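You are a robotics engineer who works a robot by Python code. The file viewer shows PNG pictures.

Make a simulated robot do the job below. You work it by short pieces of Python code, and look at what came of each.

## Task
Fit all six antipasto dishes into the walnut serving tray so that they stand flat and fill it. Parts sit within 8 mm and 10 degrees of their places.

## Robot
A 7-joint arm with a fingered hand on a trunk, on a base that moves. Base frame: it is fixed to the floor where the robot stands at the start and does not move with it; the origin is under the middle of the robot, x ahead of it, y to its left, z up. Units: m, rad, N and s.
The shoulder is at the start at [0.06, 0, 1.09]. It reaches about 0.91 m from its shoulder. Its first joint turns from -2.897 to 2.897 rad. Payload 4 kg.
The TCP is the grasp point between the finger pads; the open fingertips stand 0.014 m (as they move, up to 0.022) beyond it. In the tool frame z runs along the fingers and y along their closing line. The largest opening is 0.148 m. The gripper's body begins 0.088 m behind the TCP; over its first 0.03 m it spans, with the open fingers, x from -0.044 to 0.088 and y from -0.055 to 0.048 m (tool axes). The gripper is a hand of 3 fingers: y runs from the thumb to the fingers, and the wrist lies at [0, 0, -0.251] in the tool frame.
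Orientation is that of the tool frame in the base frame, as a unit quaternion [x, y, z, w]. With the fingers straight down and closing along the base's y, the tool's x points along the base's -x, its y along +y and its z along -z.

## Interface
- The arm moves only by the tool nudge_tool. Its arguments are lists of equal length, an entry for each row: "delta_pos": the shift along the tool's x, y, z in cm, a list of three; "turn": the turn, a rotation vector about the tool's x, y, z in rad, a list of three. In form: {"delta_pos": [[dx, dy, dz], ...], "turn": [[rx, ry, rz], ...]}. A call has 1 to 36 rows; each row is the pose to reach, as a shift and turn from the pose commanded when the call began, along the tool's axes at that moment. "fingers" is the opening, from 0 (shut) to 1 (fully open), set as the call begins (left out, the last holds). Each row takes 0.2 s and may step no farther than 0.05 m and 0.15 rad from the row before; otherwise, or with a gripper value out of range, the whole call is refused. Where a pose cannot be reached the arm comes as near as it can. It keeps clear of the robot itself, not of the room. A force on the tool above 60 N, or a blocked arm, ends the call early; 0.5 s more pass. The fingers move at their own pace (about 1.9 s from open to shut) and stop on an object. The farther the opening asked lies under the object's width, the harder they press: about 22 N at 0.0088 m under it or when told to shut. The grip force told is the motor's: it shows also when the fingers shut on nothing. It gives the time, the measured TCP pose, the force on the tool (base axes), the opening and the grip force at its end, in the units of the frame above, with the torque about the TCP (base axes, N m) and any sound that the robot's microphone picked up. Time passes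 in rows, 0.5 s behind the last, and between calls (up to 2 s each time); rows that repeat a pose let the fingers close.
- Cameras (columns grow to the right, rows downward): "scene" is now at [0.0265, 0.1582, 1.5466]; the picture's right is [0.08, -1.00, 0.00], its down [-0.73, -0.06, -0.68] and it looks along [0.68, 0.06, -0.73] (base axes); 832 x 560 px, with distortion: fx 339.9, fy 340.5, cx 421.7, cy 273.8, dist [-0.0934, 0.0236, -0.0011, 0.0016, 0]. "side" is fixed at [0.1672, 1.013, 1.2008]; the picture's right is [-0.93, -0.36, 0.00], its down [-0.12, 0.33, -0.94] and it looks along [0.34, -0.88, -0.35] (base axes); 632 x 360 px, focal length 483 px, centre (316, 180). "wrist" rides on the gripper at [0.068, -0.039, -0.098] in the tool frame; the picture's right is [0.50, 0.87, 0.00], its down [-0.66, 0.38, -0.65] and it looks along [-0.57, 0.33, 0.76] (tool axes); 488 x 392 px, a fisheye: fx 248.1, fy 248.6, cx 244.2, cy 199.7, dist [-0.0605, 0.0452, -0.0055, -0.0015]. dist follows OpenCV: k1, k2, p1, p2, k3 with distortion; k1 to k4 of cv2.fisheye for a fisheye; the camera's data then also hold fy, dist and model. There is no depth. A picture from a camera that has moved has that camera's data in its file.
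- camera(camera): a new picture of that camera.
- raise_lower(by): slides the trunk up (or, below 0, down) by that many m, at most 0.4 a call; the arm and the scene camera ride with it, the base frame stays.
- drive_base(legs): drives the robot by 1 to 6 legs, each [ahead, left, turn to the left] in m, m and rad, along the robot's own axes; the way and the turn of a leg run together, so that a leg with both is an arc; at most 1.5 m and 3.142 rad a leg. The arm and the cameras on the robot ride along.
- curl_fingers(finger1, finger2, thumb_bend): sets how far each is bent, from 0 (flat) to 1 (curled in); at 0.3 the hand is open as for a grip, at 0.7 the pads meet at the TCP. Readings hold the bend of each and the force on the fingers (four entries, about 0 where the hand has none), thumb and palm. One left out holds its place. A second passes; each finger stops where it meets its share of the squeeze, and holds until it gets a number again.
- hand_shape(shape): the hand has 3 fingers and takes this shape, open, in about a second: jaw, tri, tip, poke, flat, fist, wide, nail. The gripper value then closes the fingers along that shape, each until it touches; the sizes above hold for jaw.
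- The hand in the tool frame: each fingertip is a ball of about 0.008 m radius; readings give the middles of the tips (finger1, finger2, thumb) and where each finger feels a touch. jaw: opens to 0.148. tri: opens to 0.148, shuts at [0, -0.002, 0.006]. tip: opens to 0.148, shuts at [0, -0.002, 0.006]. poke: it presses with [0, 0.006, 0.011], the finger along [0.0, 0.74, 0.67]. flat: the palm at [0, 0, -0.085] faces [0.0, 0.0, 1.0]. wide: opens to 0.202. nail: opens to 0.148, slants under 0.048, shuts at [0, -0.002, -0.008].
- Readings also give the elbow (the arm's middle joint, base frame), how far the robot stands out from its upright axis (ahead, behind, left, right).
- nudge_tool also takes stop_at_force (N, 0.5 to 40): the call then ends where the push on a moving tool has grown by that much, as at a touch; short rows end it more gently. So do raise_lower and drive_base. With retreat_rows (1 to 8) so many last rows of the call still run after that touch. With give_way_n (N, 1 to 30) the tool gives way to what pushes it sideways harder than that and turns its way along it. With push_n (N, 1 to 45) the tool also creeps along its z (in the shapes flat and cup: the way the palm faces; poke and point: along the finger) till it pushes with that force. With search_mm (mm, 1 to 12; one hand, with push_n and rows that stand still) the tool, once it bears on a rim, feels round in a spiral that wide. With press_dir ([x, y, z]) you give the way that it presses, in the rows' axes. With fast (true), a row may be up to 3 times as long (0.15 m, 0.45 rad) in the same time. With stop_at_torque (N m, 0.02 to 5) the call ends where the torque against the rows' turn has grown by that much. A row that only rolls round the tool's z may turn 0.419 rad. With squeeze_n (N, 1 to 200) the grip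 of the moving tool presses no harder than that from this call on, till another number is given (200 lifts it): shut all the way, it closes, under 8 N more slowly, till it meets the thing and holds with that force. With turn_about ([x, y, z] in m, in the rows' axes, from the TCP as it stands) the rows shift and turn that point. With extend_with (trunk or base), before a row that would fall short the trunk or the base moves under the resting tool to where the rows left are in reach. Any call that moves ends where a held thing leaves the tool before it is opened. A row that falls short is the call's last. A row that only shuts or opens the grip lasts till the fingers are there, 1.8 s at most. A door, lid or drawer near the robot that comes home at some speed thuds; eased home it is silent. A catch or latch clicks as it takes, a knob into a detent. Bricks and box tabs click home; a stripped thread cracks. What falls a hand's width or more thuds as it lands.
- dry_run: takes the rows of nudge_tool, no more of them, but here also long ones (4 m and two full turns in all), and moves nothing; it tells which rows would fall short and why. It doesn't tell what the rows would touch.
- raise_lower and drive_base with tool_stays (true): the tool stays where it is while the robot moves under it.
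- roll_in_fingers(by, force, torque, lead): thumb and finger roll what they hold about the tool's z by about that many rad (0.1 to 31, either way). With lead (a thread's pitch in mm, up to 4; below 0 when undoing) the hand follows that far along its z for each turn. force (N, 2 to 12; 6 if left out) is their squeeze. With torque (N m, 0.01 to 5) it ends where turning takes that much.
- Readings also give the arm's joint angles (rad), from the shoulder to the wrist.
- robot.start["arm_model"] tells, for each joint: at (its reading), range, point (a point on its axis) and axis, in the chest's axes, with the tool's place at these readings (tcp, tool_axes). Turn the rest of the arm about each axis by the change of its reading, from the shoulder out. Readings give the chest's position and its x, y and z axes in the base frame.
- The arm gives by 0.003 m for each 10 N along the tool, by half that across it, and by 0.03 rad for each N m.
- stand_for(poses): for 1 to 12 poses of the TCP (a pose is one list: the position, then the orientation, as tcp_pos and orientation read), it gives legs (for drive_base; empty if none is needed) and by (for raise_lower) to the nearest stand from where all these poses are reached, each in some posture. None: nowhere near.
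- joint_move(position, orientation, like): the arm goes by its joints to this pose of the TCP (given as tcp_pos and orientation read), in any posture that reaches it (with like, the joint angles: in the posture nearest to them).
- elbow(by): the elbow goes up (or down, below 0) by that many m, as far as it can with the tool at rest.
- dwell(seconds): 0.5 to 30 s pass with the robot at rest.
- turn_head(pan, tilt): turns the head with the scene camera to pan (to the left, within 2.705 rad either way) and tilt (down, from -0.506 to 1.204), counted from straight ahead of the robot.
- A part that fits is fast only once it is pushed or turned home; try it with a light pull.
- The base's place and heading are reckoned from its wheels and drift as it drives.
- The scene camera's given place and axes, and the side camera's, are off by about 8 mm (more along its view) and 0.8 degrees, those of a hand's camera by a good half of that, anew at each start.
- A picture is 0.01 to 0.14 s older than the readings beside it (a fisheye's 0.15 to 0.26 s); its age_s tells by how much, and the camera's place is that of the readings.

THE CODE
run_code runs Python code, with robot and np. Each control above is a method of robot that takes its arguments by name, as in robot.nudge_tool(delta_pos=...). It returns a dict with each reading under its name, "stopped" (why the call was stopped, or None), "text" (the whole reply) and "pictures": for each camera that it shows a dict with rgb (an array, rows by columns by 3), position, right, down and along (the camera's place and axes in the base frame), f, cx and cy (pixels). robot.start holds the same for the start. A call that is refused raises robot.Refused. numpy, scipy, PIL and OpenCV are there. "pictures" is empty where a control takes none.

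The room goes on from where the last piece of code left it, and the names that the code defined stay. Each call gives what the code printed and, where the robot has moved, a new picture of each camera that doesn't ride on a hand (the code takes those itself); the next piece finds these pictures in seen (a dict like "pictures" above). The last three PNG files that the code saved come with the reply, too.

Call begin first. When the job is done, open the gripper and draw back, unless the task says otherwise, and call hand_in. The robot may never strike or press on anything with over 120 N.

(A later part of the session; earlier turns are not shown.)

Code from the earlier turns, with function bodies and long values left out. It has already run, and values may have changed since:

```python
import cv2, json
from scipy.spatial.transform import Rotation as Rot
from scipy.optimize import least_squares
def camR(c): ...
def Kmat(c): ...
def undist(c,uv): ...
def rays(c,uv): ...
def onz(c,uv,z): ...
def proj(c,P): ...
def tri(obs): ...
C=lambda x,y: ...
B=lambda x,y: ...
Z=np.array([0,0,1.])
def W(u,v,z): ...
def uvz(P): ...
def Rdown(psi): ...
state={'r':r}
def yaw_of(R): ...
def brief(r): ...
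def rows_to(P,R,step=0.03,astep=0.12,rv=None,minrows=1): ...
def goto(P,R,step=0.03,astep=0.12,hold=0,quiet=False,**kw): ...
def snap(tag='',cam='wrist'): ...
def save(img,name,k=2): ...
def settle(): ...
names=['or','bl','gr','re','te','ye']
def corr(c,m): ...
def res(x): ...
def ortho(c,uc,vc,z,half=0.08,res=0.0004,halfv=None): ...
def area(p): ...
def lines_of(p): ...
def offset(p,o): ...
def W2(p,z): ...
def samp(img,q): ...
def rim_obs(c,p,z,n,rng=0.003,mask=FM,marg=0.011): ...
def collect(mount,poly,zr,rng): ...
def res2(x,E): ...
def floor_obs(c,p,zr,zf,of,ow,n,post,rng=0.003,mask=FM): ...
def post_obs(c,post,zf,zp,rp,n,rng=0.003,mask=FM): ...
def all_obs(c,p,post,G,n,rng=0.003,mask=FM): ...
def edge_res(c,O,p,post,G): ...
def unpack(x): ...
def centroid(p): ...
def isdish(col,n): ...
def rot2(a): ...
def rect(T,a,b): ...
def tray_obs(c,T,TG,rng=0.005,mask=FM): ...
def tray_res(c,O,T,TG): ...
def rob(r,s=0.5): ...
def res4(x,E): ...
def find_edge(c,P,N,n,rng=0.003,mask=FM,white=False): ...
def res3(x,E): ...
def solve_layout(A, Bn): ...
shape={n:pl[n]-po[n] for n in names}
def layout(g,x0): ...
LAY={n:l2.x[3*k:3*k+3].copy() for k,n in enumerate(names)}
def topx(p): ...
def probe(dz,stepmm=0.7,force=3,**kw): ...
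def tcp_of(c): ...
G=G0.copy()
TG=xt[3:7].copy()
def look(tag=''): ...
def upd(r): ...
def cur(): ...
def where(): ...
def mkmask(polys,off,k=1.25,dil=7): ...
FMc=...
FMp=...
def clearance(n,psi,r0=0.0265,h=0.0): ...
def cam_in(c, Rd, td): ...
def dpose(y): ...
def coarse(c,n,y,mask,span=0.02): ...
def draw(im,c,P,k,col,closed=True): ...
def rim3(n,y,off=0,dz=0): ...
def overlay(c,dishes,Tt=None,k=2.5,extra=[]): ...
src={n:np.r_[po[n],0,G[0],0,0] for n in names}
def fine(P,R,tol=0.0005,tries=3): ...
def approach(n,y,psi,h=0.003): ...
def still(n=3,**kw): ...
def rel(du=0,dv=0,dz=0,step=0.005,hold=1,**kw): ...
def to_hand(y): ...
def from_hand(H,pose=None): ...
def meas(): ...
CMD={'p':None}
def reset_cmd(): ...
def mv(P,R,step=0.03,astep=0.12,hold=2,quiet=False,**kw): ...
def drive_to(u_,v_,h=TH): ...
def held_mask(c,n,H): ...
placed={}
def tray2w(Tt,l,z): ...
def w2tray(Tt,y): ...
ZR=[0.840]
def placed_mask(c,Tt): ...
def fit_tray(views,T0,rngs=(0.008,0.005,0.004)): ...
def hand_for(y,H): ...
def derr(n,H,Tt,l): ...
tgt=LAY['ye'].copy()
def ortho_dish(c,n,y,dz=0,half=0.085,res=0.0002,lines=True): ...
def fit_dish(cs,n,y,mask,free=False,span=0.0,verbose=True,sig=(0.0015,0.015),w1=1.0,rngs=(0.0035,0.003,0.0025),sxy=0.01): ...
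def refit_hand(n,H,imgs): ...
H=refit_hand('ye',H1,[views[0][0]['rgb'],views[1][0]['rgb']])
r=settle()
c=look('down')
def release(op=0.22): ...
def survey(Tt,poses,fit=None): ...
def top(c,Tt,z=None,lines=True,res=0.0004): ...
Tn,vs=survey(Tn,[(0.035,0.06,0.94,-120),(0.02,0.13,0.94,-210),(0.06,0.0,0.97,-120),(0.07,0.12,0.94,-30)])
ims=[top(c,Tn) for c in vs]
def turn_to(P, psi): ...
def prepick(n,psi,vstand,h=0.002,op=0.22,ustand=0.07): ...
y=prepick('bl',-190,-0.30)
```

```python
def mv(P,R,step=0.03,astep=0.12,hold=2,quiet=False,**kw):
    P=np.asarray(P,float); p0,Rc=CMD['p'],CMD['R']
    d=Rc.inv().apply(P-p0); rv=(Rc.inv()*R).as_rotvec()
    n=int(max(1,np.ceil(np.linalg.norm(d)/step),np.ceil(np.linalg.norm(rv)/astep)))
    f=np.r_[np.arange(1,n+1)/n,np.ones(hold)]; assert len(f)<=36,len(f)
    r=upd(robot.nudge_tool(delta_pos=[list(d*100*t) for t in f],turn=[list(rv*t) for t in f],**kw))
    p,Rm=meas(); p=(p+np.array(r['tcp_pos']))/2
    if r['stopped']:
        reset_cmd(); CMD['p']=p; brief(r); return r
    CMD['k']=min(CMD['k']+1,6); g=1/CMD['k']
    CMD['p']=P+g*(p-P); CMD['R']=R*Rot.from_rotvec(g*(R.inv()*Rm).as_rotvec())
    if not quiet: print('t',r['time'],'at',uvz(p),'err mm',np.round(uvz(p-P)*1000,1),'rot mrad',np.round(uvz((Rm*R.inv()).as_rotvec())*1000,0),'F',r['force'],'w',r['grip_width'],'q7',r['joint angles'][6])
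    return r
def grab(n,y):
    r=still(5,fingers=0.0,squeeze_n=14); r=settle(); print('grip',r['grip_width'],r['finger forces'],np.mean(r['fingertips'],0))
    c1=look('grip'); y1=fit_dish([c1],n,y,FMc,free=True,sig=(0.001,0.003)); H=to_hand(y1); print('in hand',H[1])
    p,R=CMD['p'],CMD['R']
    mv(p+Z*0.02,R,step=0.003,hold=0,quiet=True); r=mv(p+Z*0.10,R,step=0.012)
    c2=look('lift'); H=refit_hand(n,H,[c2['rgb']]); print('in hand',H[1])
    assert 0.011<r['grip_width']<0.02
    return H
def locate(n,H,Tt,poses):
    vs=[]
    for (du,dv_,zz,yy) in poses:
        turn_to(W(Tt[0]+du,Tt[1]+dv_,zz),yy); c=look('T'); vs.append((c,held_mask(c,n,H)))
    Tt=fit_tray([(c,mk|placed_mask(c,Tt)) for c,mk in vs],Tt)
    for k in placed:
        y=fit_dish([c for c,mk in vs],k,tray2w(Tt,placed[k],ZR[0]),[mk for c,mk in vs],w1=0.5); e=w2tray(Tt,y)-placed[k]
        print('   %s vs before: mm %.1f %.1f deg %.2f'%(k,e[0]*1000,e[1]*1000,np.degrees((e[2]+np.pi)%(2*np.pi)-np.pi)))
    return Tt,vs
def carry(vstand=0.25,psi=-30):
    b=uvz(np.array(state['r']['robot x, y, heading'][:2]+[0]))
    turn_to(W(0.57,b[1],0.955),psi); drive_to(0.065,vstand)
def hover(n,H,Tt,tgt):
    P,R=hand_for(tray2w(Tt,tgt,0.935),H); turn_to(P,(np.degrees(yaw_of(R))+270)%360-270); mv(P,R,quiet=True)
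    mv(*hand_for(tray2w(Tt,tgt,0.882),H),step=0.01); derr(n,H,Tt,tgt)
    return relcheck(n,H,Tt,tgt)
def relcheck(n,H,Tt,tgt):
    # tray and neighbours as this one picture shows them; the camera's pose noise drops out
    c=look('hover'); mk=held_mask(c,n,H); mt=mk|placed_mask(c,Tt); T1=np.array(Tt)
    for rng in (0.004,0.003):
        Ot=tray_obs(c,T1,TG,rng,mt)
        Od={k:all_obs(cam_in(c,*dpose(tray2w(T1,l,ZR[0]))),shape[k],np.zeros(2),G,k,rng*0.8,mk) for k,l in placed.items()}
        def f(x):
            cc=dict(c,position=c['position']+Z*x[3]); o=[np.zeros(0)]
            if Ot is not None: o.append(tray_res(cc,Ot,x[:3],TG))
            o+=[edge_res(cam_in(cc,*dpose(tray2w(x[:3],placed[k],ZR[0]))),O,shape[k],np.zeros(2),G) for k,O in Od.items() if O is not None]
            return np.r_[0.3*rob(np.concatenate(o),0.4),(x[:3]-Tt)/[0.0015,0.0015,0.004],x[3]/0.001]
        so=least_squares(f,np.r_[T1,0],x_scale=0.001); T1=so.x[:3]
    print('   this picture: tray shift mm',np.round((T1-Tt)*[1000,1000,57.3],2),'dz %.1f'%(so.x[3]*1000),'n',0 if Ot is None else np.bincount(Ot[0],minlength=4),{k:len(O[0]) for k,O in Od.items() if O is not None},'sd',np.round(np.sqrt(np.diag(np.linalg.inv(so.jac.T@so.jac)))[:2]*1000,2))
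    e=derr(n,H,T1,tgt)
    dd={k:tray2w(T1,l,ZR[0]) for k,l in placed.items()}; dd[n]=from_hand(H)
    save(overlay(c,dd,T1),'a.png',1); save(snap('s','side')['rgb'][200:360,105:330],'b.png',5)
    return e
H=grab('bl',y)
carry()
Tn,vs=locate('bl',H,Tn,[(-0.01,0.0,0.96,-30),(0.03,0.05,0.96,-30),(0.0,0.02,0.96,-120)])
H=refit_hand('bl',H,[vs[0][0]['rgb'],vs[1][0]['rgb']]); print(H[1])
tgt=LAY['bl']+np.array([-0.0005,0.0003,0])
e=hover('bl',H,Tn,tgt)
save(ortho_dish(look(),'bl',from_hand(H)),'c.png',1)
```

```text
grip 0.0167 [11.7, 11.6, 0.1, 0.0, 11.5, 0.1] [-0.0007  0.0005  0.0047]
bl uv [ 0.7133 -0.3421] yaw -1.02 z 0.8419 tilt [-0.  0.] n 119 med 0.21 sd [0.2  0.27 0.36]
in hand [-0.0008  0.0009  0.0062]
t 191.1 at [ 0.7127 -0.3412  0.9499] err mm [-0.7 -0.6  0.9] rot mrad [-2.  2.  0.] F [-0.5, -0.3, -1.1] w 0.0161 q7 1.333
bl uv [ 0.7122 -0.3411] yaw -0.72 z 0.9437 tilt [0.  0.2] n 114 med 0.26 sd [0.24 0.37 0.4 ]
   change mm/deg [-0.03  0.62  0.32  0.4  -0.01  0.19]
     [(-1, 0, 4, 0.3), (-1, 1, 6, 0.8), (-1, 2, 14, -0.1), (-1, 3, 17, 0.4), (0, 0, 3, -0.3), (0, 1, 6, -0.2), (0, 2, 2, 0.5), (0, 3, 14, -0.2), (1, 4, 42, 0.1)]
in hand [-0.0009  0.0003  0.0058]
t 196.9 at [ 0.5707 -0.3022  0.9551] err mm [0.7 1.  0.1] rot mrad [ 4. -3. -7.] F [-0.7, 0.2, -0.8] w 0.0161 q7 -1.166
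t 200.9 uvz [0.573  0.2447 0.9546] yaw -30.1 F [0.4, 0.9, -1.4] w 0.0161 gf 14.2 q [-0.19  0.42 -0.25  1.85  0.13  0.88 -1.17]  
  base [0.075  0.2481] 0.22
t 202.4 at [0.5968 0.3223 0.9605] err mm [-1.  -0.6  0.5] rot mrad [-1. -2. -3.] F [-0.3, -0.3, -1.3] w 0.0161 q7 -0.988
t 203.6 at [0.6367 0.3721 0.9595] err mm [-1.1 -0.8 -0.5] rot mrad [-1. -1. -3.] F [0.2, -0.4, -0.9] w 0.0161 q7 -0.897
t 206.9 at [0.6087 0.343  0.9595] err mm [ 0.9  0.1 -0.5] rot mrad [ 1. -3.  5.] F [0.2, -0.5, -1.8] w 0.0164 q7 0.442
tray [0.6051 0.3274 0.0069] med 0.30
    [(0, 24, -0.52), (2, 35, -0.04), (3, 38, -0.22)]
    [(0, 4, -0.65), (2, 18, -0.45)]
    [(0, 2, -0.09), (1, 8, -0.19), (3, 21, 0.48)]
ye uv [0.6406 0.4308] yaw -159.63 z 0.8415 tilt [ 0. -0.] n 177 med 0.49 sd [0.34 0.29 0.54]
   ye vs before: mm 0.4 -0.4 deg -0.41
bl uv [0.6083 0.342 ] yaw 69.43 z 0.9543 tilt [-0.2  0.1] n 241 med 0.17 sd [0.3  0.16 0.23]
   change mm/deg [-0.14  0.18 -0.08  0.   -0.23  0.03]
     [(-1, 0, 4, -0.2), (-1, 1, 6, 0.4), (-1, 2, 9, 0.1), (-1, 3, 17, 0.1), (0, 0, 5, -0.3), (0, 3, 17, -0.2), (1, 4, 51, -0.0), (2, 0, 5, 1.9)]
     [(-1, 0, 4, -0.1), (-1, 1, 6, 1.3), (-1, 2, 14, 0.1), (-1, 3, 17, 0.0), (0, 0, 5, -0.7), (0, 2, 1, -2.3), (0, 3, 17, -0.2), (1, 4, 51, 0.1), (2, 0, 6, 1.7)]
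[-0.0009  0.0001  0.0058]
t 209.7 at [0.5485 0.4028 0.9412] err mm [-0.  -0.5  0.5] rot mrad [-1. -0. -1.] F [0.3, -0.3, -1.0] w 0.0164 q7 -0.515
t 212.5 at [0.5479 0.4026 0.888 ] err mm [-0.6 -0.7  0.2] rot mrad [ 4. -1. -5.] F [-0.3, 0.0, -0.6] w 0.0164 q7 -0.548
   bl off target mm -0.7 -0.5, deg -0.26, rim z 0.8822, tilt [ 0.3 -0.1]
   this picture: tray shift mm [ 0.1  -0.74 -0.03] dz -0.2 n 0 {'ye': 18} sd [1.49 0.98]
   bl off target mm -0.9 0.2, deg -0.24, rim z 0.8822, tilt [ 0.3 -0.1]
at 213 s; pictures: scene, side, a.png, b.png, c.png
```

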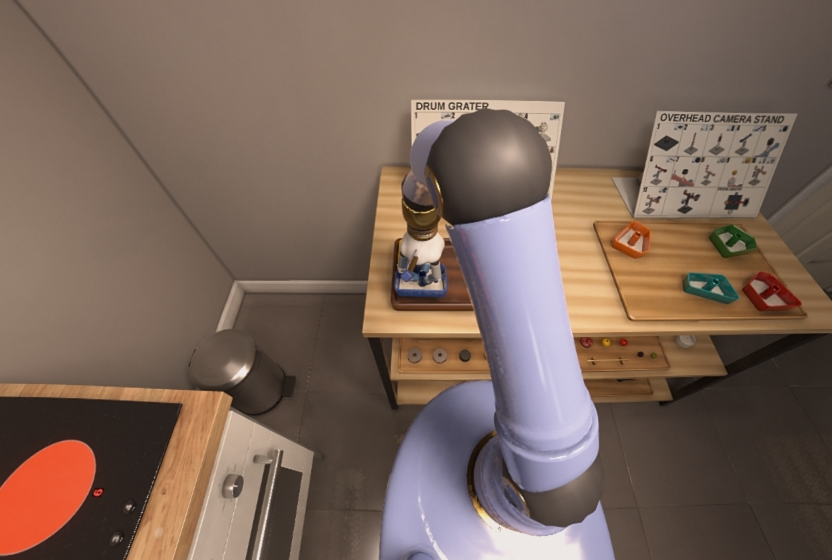

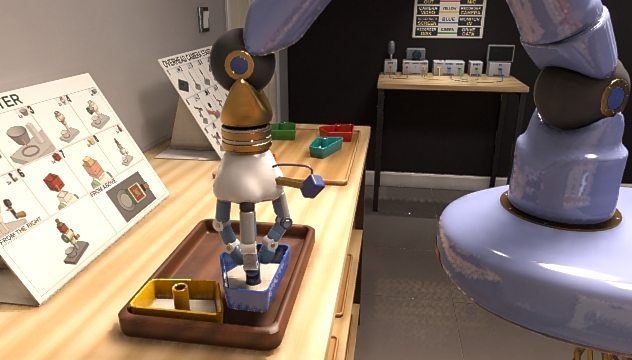

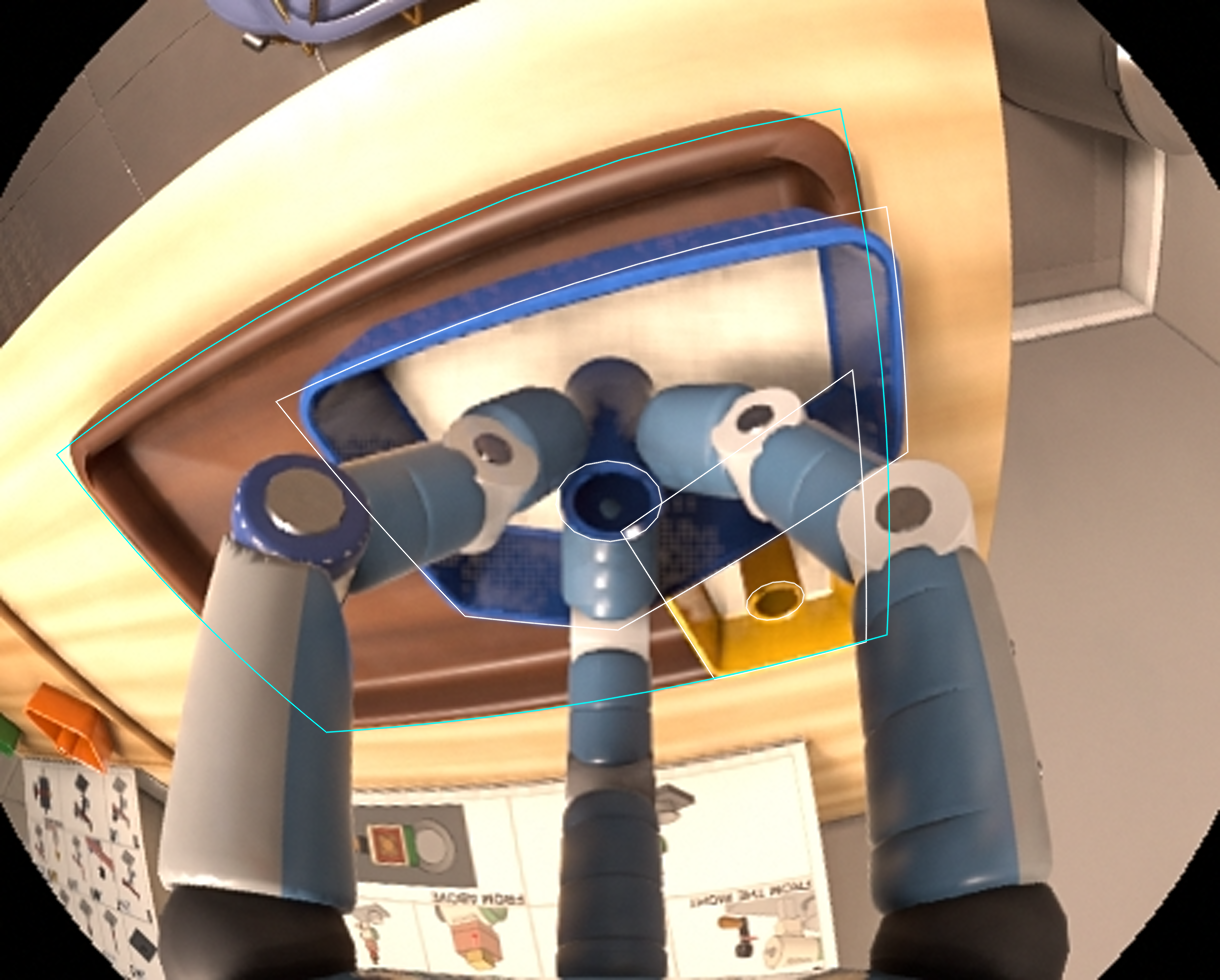

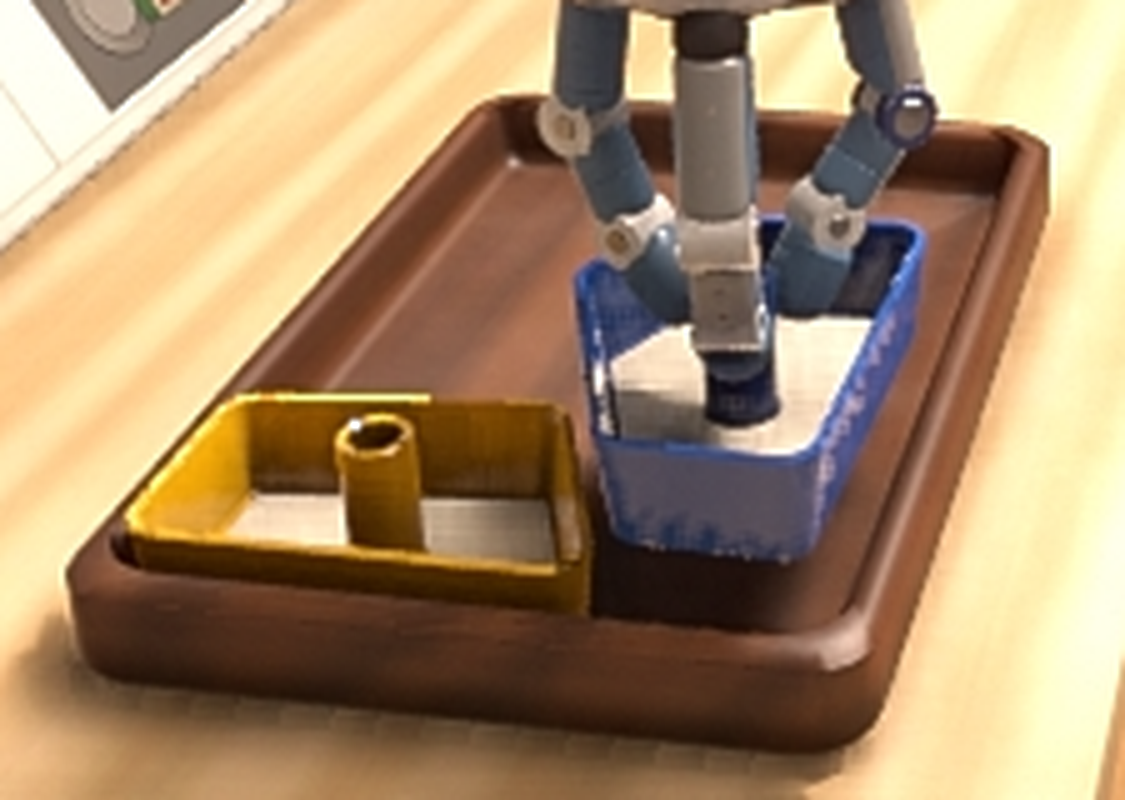

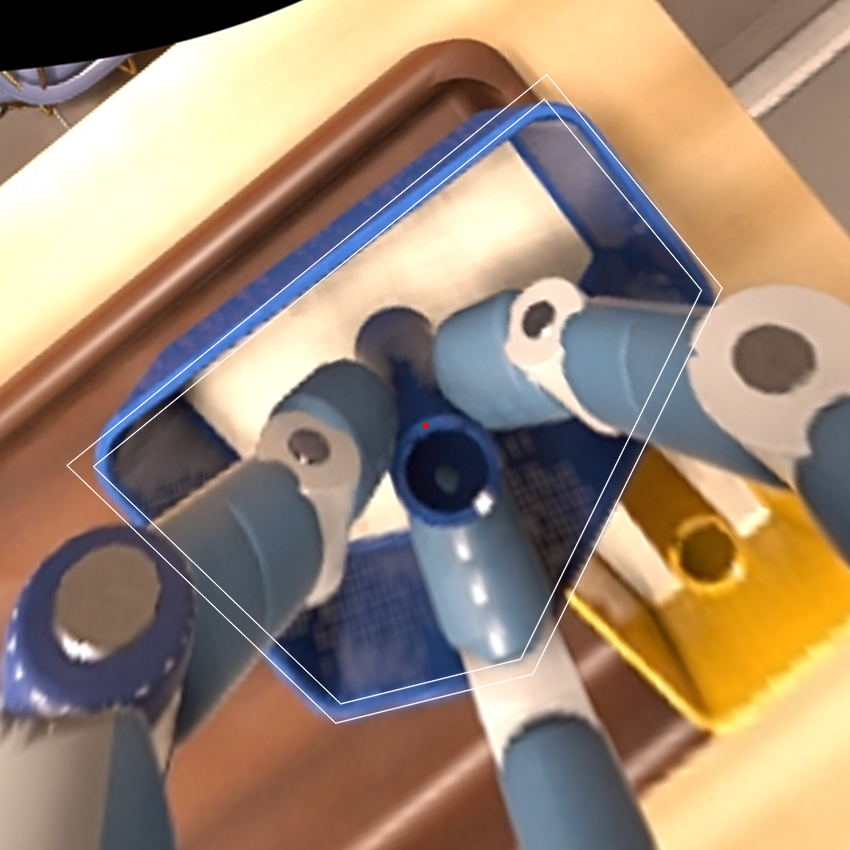

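```python
def lower(n,H,Tt,tgt):
    r=mv(*hand_for(tray2w(Tt,tgt,0.849),H),step=0.002,stop_at_force=4); derr(n,H,Tt,tgt)
    if not r['stopped']:
        r=mv(*hand_for(tray2w(Tt,tgt,0.835),H),step=0.0006,stop_at_force=3); derr(n,H,Tt,tgt)
    r=settle(); print(r['force'],r['moment'])
    relcheck(n,H,Tt,tgt)
    z=from_hand(H,(CMD['p'],CMD['R']))[3]; print('rim z',z)
    return z
z=lower('bl',H,Tn,tgt)
if z<0.8445:
    placed['bl']=w2tray(Tn,from_hand(H,meas())); release()
    Tn,vs=survey(Tn,[(0.0,0.06,0.96,-30),(0.0,0.04,0.95,-120),(-0.03,0.07,0.96,-210),(-0.05,0.03,0.96,-120)])
    ims=[top(c,Tn) for c in vs]; save(np.vstack([np.hstack(ims[:2]),np.hstack(ims[2:])]),'c.png',1)
```

```text
t 216.5 at [0.5493 0.4034 0.8551] err mm [0.8 0.1 0.3] rot mrad [ 2.  0. -3.] F [0.9, -0.1, -1.6] w 0.0164 q7 -0.564
   bl off target mm 0.4 0.6, deg -0.15, rim z 0.8495, tilt [0.1 0. ]
t 219.4 uvz [0.5479 0.404  0.8487] yaw -48.0 F [-0.3, -0.7, 0.6] w 0.0165 gf 13.6 q [-0.51  0.64 -0.2   1.89  0.22  0.63 -0.56] STOP stopped in row 12: the force on the tool changed by as much as was asked; the commanded pose now lies on the row's line, as far along as the tool got
   bl off target mm -0.2 -0.0, deg -0.09, rim z 0.8430, tilt [0.2 0. ]
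[0.4, -0.8, 0.6] [0.02, -0.01, -0.03]
   this picture: tray shift mm [ 0.   -0.04 -0.  ] dz 0.0 n [ 0  0 12  0] {} sd [1.5  0.72]
   bl off target mm -0.2 0.0, deg -0.09, rim z 0.8430, tilt [0.2 0. ]
rim z 0.8429750212421463
open 0.0325 [0.7, -0.8, -0.5] [0.1, 0.1, 0.0, 0.0, 0.0, 0.0]
t 225.4 at [0.5494 0.4041 0.9403] err mm [0.9 0.1 1.3] rot mrad [ 0. -1. -1.] F [0.3, -0.4, 0.4] w 0.0325 q7 -0.508
tray [0.6048 0.3263 0.0056] med 0.35
    [(0, 39, -0.14), (1, 12, 0.84), (2, 30, 0.85), (3, 18, -1.25)]
    [(0, 12, 1.22), (1, 42, 0.91), (3, 36, 0.38)]
    [(0, 17, 1.16), (2, 36, -0.25), (3, 14, 0.38)]
    [(0, 25, 0.27), (1, 37, -0.16), (3, 43, 0.26)]
ye uv [0.64   0.4293] yaw -159.44 z 0.8452 tilt [-0.2 -0.1] n 515 med 0.44 sd [0.28 0.18 0.3 ]
   ye vs layout: mm -0.7 -0.7 deg -0.17
bl uv [0.5503 0.4029] yaw 139.34 z 0.8440 tilt [-0.1  0.1] n 303 med 0.34 sd [0.22 0.25 0.45]
   bl vs layout: mm 1.0 1.4 deg -1.78
at 237 s; pictures: scene, side, a.png, b.png, c.png
```

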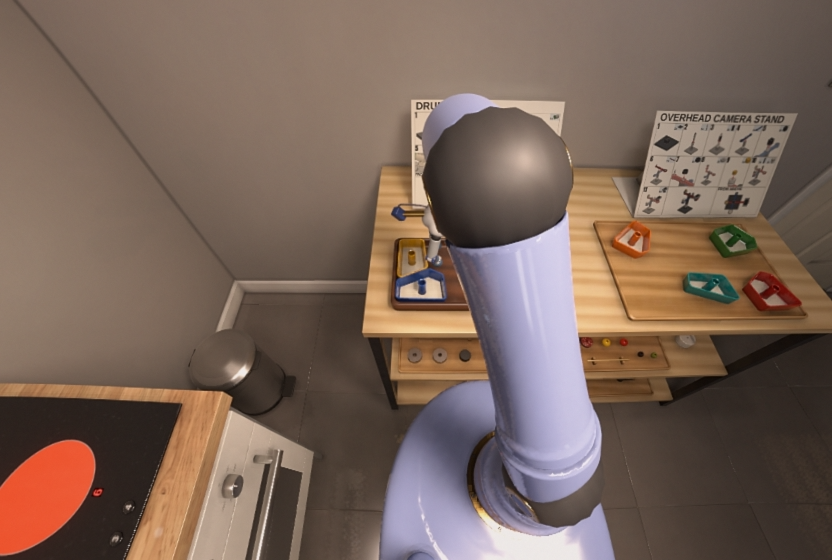

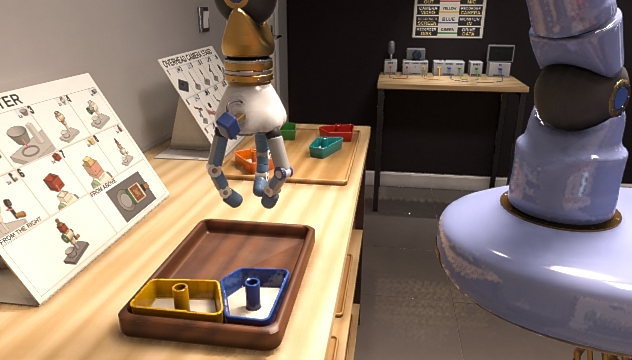

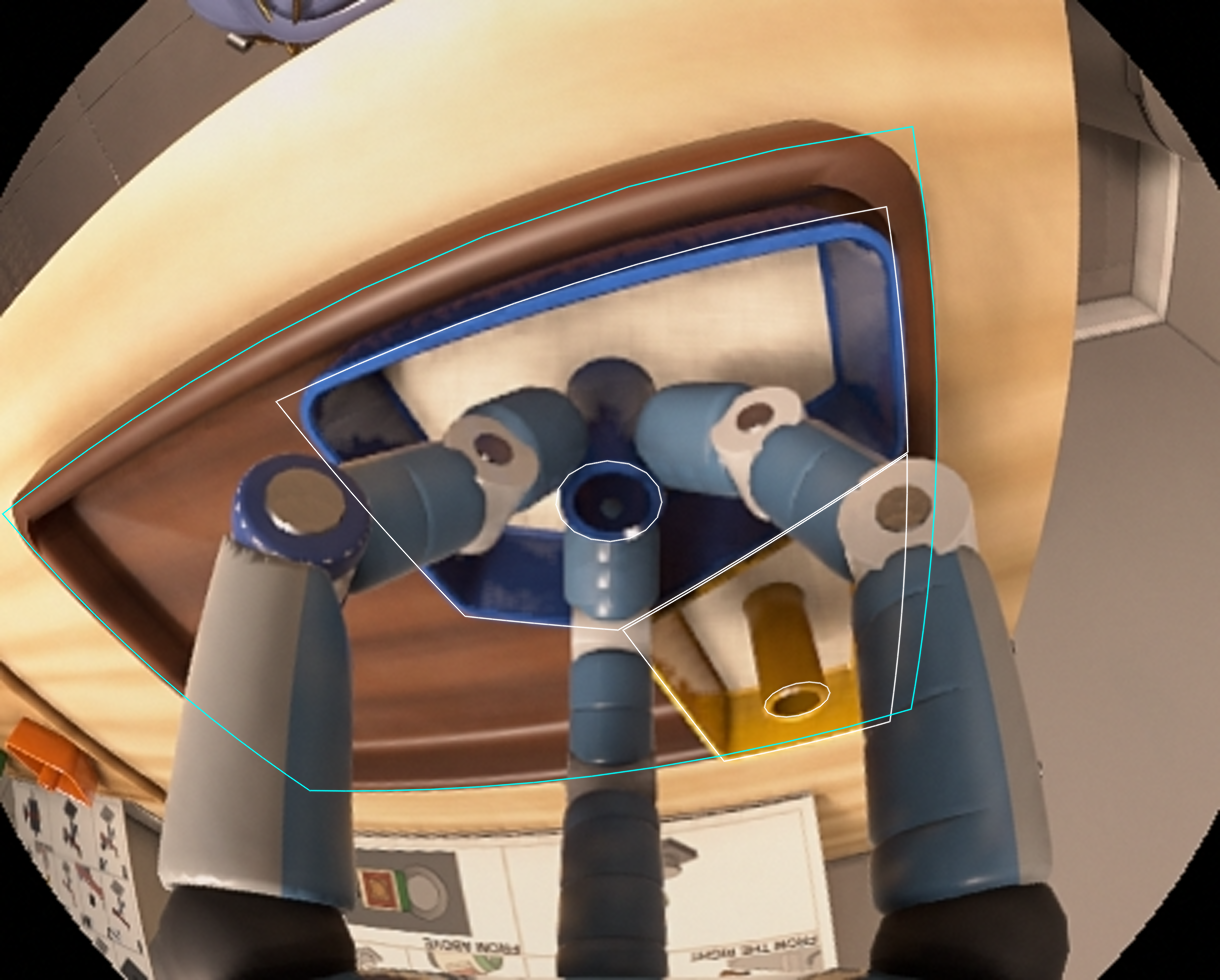

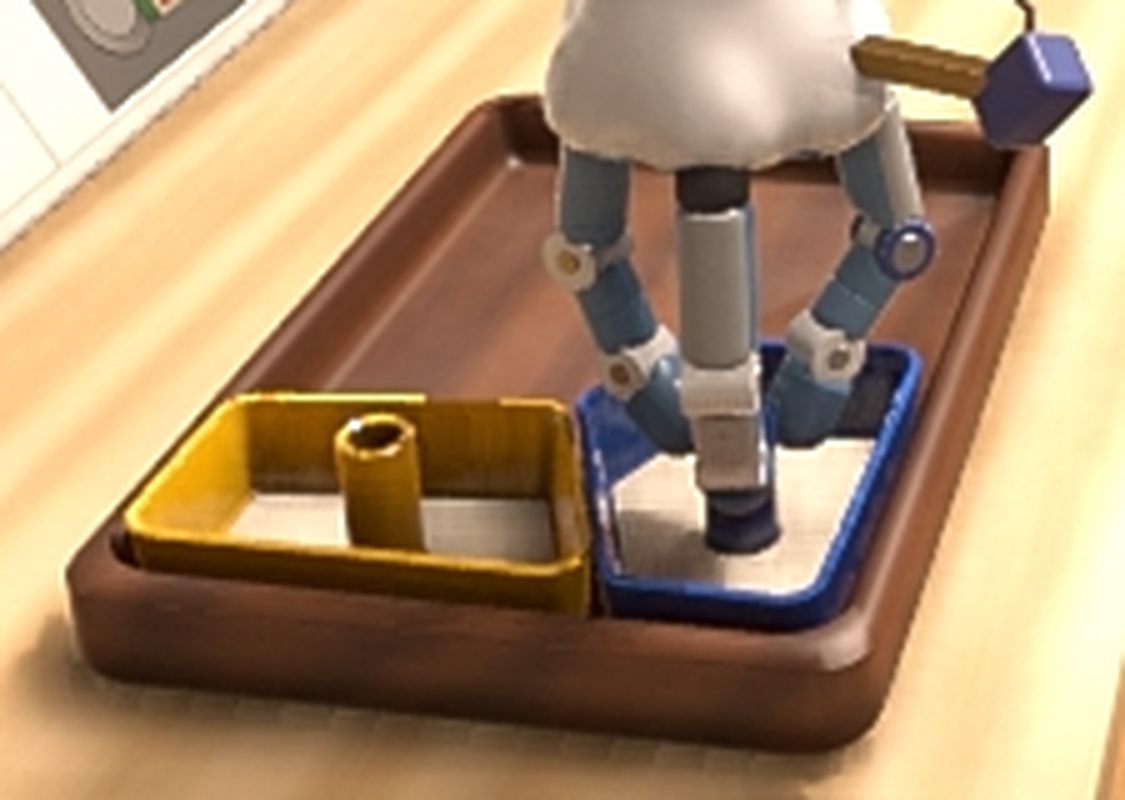

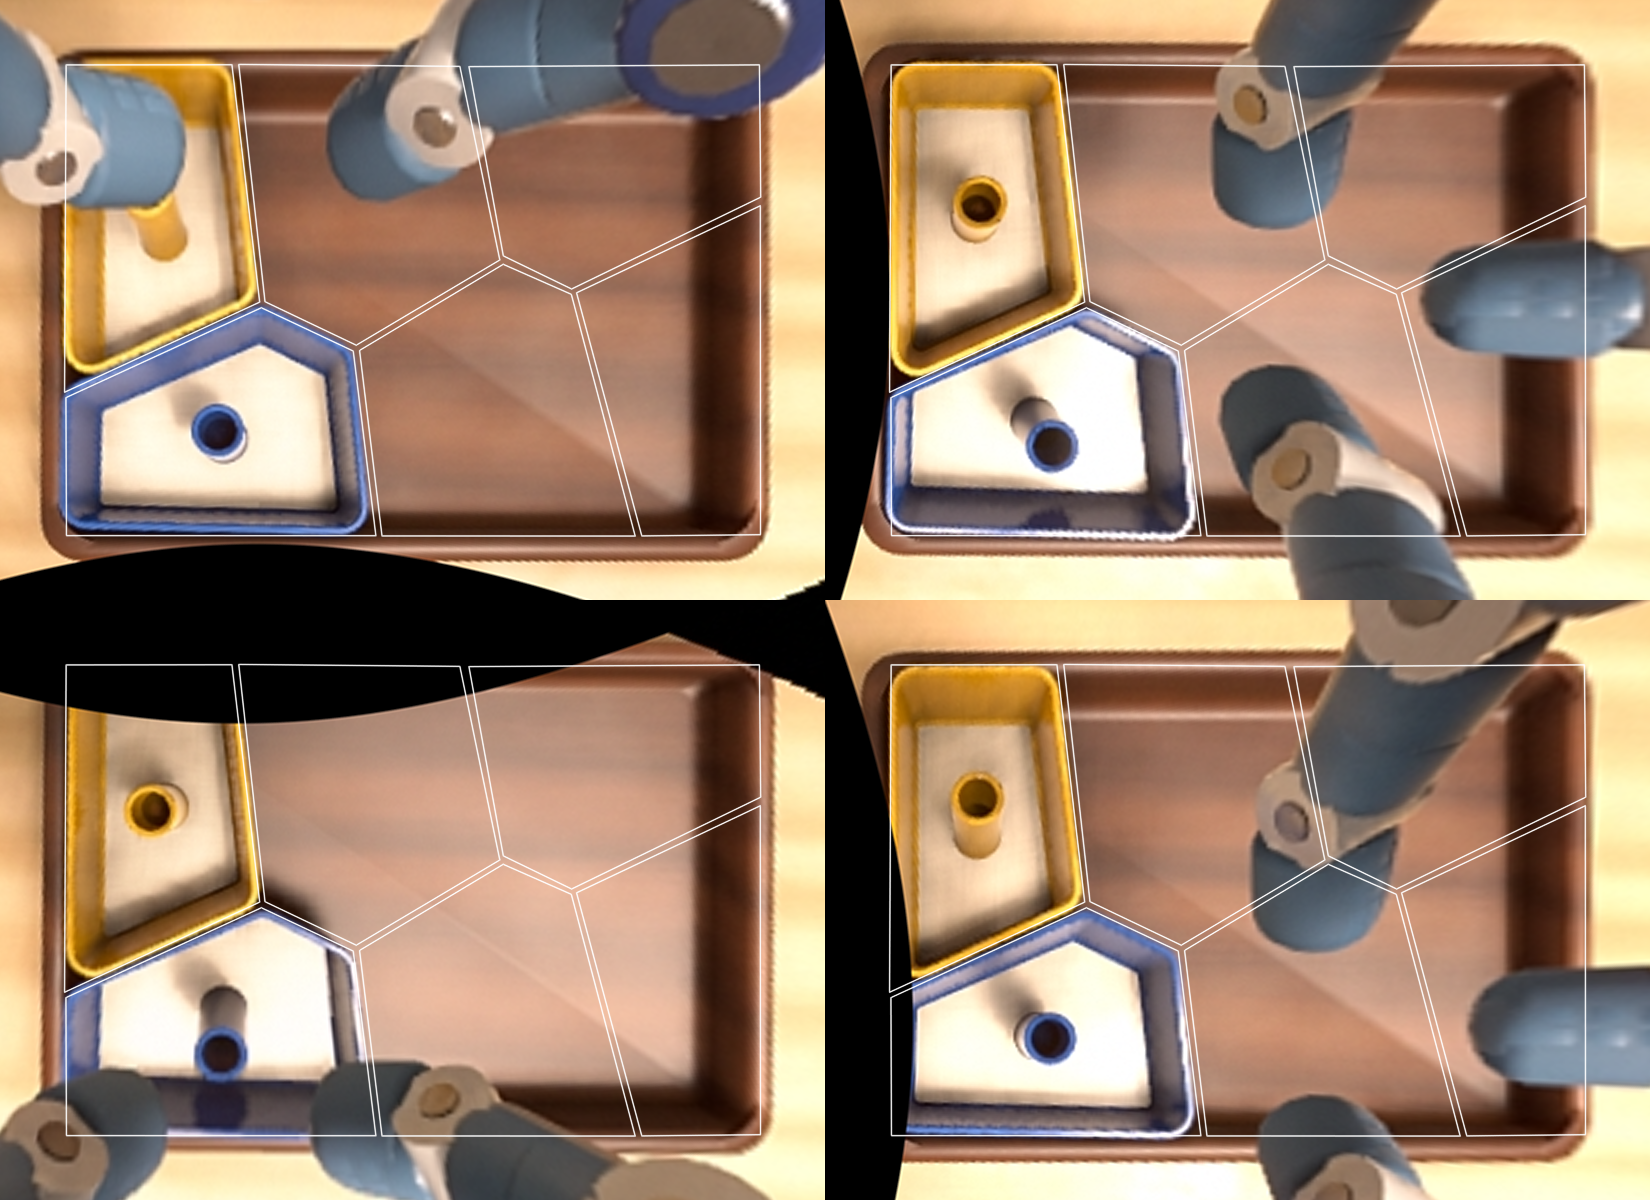

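```python
ZR[0]=0.843
placed['bl']=(placed['bl']+LAY['bl']+np.array([0,0.0008,-0.01]))/2
y=prepick('te',-190,-0.25,h=0.004,op=0.2,ustand=0.06)
save(snap('s','side')['rgb'][80:190,240:380],'b.png',6)
```

```text
t 239.7 at [0.5702 0.3191 0.9599] err mm [ 0.2  0.5 -0.1] rot mrad [2. 3. 3.] F [0.0, 0.5, -1.0] w 0.0326 q7 1.477
t 243.8 uvz [ 0.556  -0.1734  0.9598] yaw -189.6 F [0.0, -0.4, -0.6] w 0.0293 gf 0.1 q [-0.82  0.57 -0.86  1.83  0.51  0.99  1.48]  
  base [ 0.0536 -0.2466] 0.229
t 246.3 at [ 0.5533 -0.3348  0.9247] err mm [ 1.7 -0.  -0.3] rot mrad [ 1.  3. -3.] F [0.4, -0.2, -0.4] w 0.0293 q7 1.084
te uv [ 0.5559 -0.3288] yaw 0.19 z 0.8412 tilt [0. 0.] n 102 med 0.26 sd [0.34 0.33 0.45]
t 247.6 at [ 0.5572 -0.33    0.8945] err mm [ 1.3 -1.2 -0.5] rot mrad [ 1.  1. -4.] F [-0.4, -0.4, 0.5] w 0.0293 q7 1.065
te uv [ 0.5563 -0.3301] yaw 0.76 z 0.8412 tilt [ 0. -0.] n 159 med 0.28 sd [0.17 0.29 0.33]
t 248.7 at [ 0.5572 -0.3283  0.8722] err mm [ 0.9  1.8 -0.8] rot mrad [ 1.  2. -3.] F [0.5, 0.1, -0.8] w 0.0293 q7 1.04
te uv [ 0.5564 -0.3296] yaw 0.72 z 0.8412 tilt [ 0. -0.] n 357 med 0.34 sd [0.12 0.18 0.21]
t 250.9 at [ 0.5557 -0.3297  0.8521] err mm [-0.7 -0.1  0.9] rot mrad [1. 4. 6.] F [-0.3, 0.0, 0.3] w 0.0293 q7 0.995
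[0.0, 0.0, 0.0, 0.1, 0.0, 0.0]
te uv [ 0.5552 -0.3308] yaw 1.09 z 0.8412 tilt [ 0. -0.] n 102 med 0.38 sd [0.24 0.32 0.41]
at 251 s; pictures: scene, side, a.png, b.png
```

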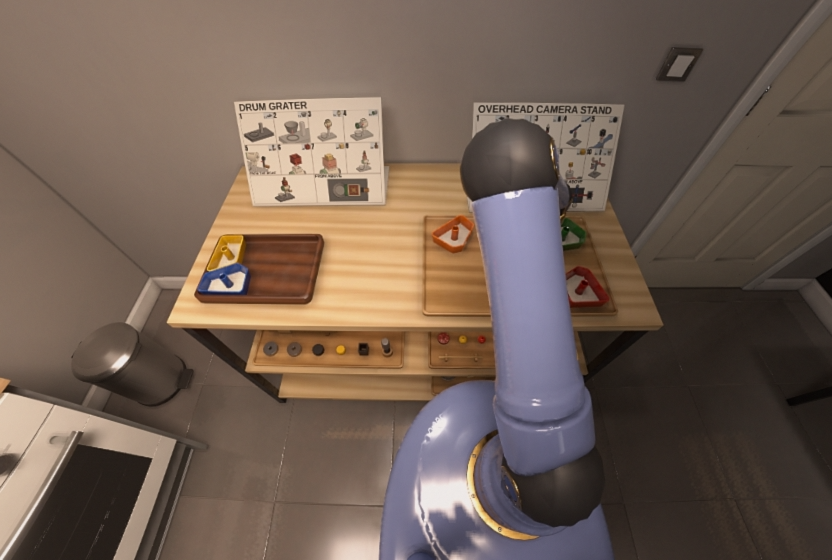

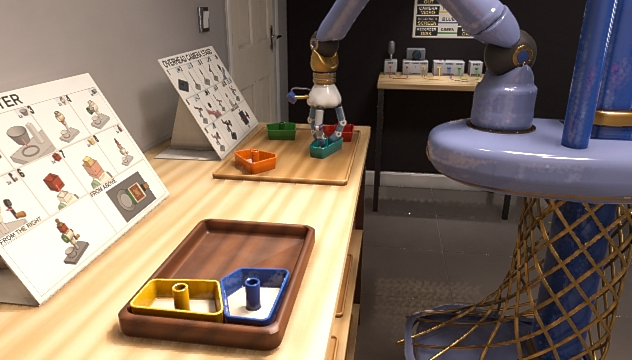

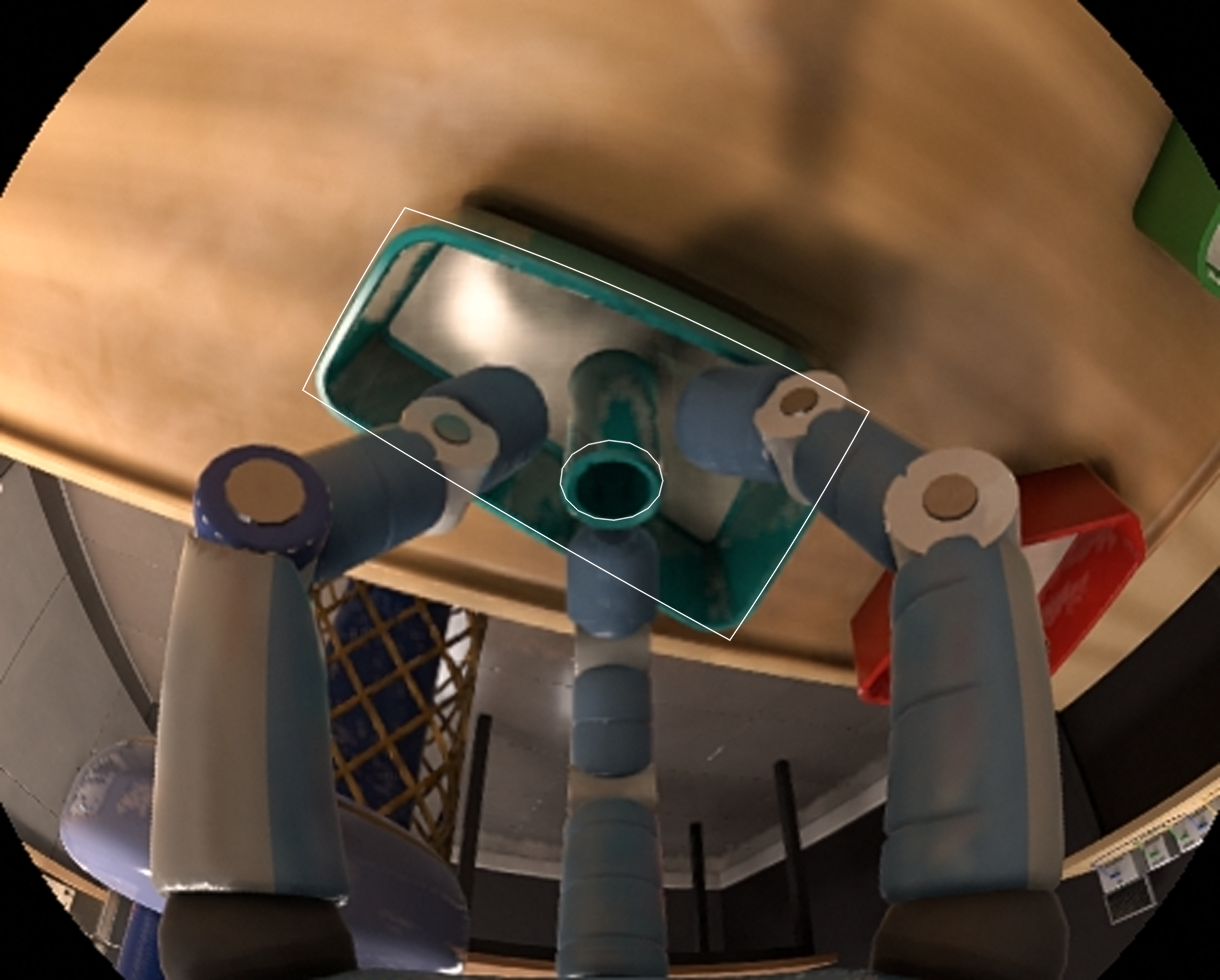

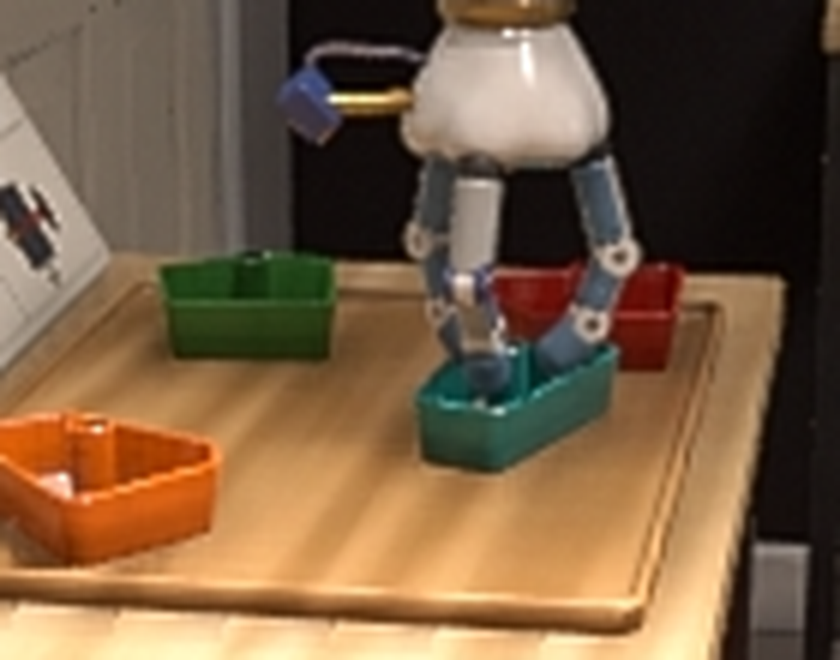

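```python
H=grab('te',y)
carry(0.22)
Tn,vs=locate('te',H,Tn,[(-0.01,0.0,0.96,-30),(0.03,0.03,0.96,-30),(0.0,-0.02,0.96,-120),(0.0,-0.06,0.96,50)])
H=refit_hand('te',H,[vs[0][0]['rgb'],vs[1][0]['rgb']]); print(H[1])
tgt=LAY['te']+np.array([-0.0005,-0.0007,0])
e=hover('te',H,Tn,tgt)
save(ortho_dish(look(),'te',from_hand(H)),'c.png',1)
```

```text
grip 0.0142 [8.8, 9.7, 0.0, 0.0, 9.5, 0.0] [0.0001 0.0009 0.0057]
te uv [ 0.5557 -0.3314] yaw 0.07 z 0.8418 tilt [-0. -0.] n 90 med 0.27 sd [0.32 0.31 0.38]
in hand [-0.0003  0.0021  0.0104]
t 256.6 at [ 0.5564 -0.3298  0.952 ] err mm [ 0.1 -0.2  0.6] rot mrad [2. 3. 5.] F [-0.2, -0.7, -0.5] w 0.0139 q7 1.122
te uv [ 0.5556 -0.3318] yaw -0.69 z 0.9425 tilt [-0.2  0. ] n 89 med 0.32 sd [0.33 0.36 0.56]
   change mm/deg [ 0.12  0.01 -0.77  0.43 -0.2   0.05]
     [(-1, 0, 7, -0.6), (-1, 1, 16, 0.4), (-1, 3, 3, 0.4), (0, 0, 9, 0.1), (0, 1, 8, 0.1), (0, 3, 12, 0.2), (1, 2, 26, -0.0), (3, 0, 2, -1.2)]
in hand [-0.0002  0.002   0.01  ]
t 262.4 at [ 0.5705 -0.2464  0.9552] err mm [ 0.5 -0.   0.2] rot mrad [ 2. -7. -3.] F [-0.1, -0.9, -0.9] w 0.0138 q7 -1.134
t 265.8 uvz [0.5862 0.2112 0.9553] yaw -30.5 F [-0.6, -0.8, -1.2] w 0.0138 gf 14.3 q [-0.14  0.45 -0.18  1.8   0.1   0.9  -1.13]  
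  base [0.0713 0.219 ] 0.215
t 267.6 at [0.5943 0.3254 0.9593] err mm [-0.5 -0.9 -0.7] rot mrad [ 2.  6. -3.] F [0.5, -0.7, -0.4] w 0.0138 q7 -0.878
t 268.6 at [0.6342 0.3571 0.9617] err mm [-0.6  0.7  1.7] rot mrad [ 3.  0. -2.] F [-0.8, -0.2, -0.2] w 0.0138 q7 -0.831
t 271.8 at [0.6052 0.3063 0.9589] err mm [ 0.5 -0.1 -1.1] rot mrad [-0. -1.  1.] F [-0.8, -0.2, -1.8] w 0.0138 q7 0.475
t 278.1 at [0.6059 0.2662 0.9593] err mm [ 1.2 -0.2 -0.7] rot mrad [1. 1. 1.] F [0.1, 0.4, -0.5] w 0.0138 q7 -2.264
tray [0.6055 0.3263 0.0062] med 0.26
    [(3, 64, -0.31)]
    [(1, 17, -1.33), (3, 28, 0.03)]
    [(1, 25, -0.32), (3, 35, 0.14)]
ye not seen
   ye vs before: mm 1.3 -2.0 deg -1.71
bl uv [0.5505 0.4074] yaw 139.99 z 0.8430 tilt [-0.  0.] n 268 med 0.32 sd [0.18 0.28 0.42]
   bl vs before: mm 0.0 4.9 deg 0.01
te uv [0.6049 0.2685] yaw -122.21 z 0.9506 tilt [0.3 0.8] n 177 med 0.26 sd [0.24 0.21 0.39]
   change mm/deg [ 0.27 -0.04 -1.21  0.75  0.2   0.45]
     [(-1, 0, 6, 0.2), (-1, 1, 12, 0.2), (-1, 3, 13, 0.2), (0, 0, 9, -0.0), (0, 1, 9, 0.4), (0, 3, 3, -0.5), (1, 2, 25, -0.3), (2, 0, 5, 1.5), (3, 0, 1, -0.5)]
     [(-1, 0, 6, 0.1), (-1, 1, 12, 0.2), (-1, 3, 13, 0.1), (0, 0, 9, -0.2), (0, 1, 9, 0.2), (0, 3, 7, -0.5), (1, 2, 25, -0.1), (2, 0, 6, 1.5), (3, 0, 1, -0.5)]
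[-0.0003  0.0018  0.0092]
t 282.4 at [0.5719 0.2163 0.9434] err mm [ 0.2 -0.4 -0.8] rot mrad [-1. -3.  5.] F [0.4, -0.4, -0.4] w 0.0138 q7 -0.389
t 284.8 at [0.573 0.215 0.891] err mm [ 1.3 -1.6 -0.2] rot mrad [-2.  2. -0.] F [-1.4, -0.4, -0.3] w 0.0138 q7 -0.401
   te off target mm 1.3 -1.1, deg -0.02, rim z 0.8819, tilt [-0.1  0.1]
   this picture: tray shift mm [ 0.22  0.   -0.02] dz -0.4 n [ 0 29  0 18] {} sd [0.54 1.5 ]
   te off target mm 1.1 -1.1, deg 0.00, rim z 0.8819, tilt [-0.1  0.1]
at 285 s; pictures: scene, side, a.png, b.png, c.png
```

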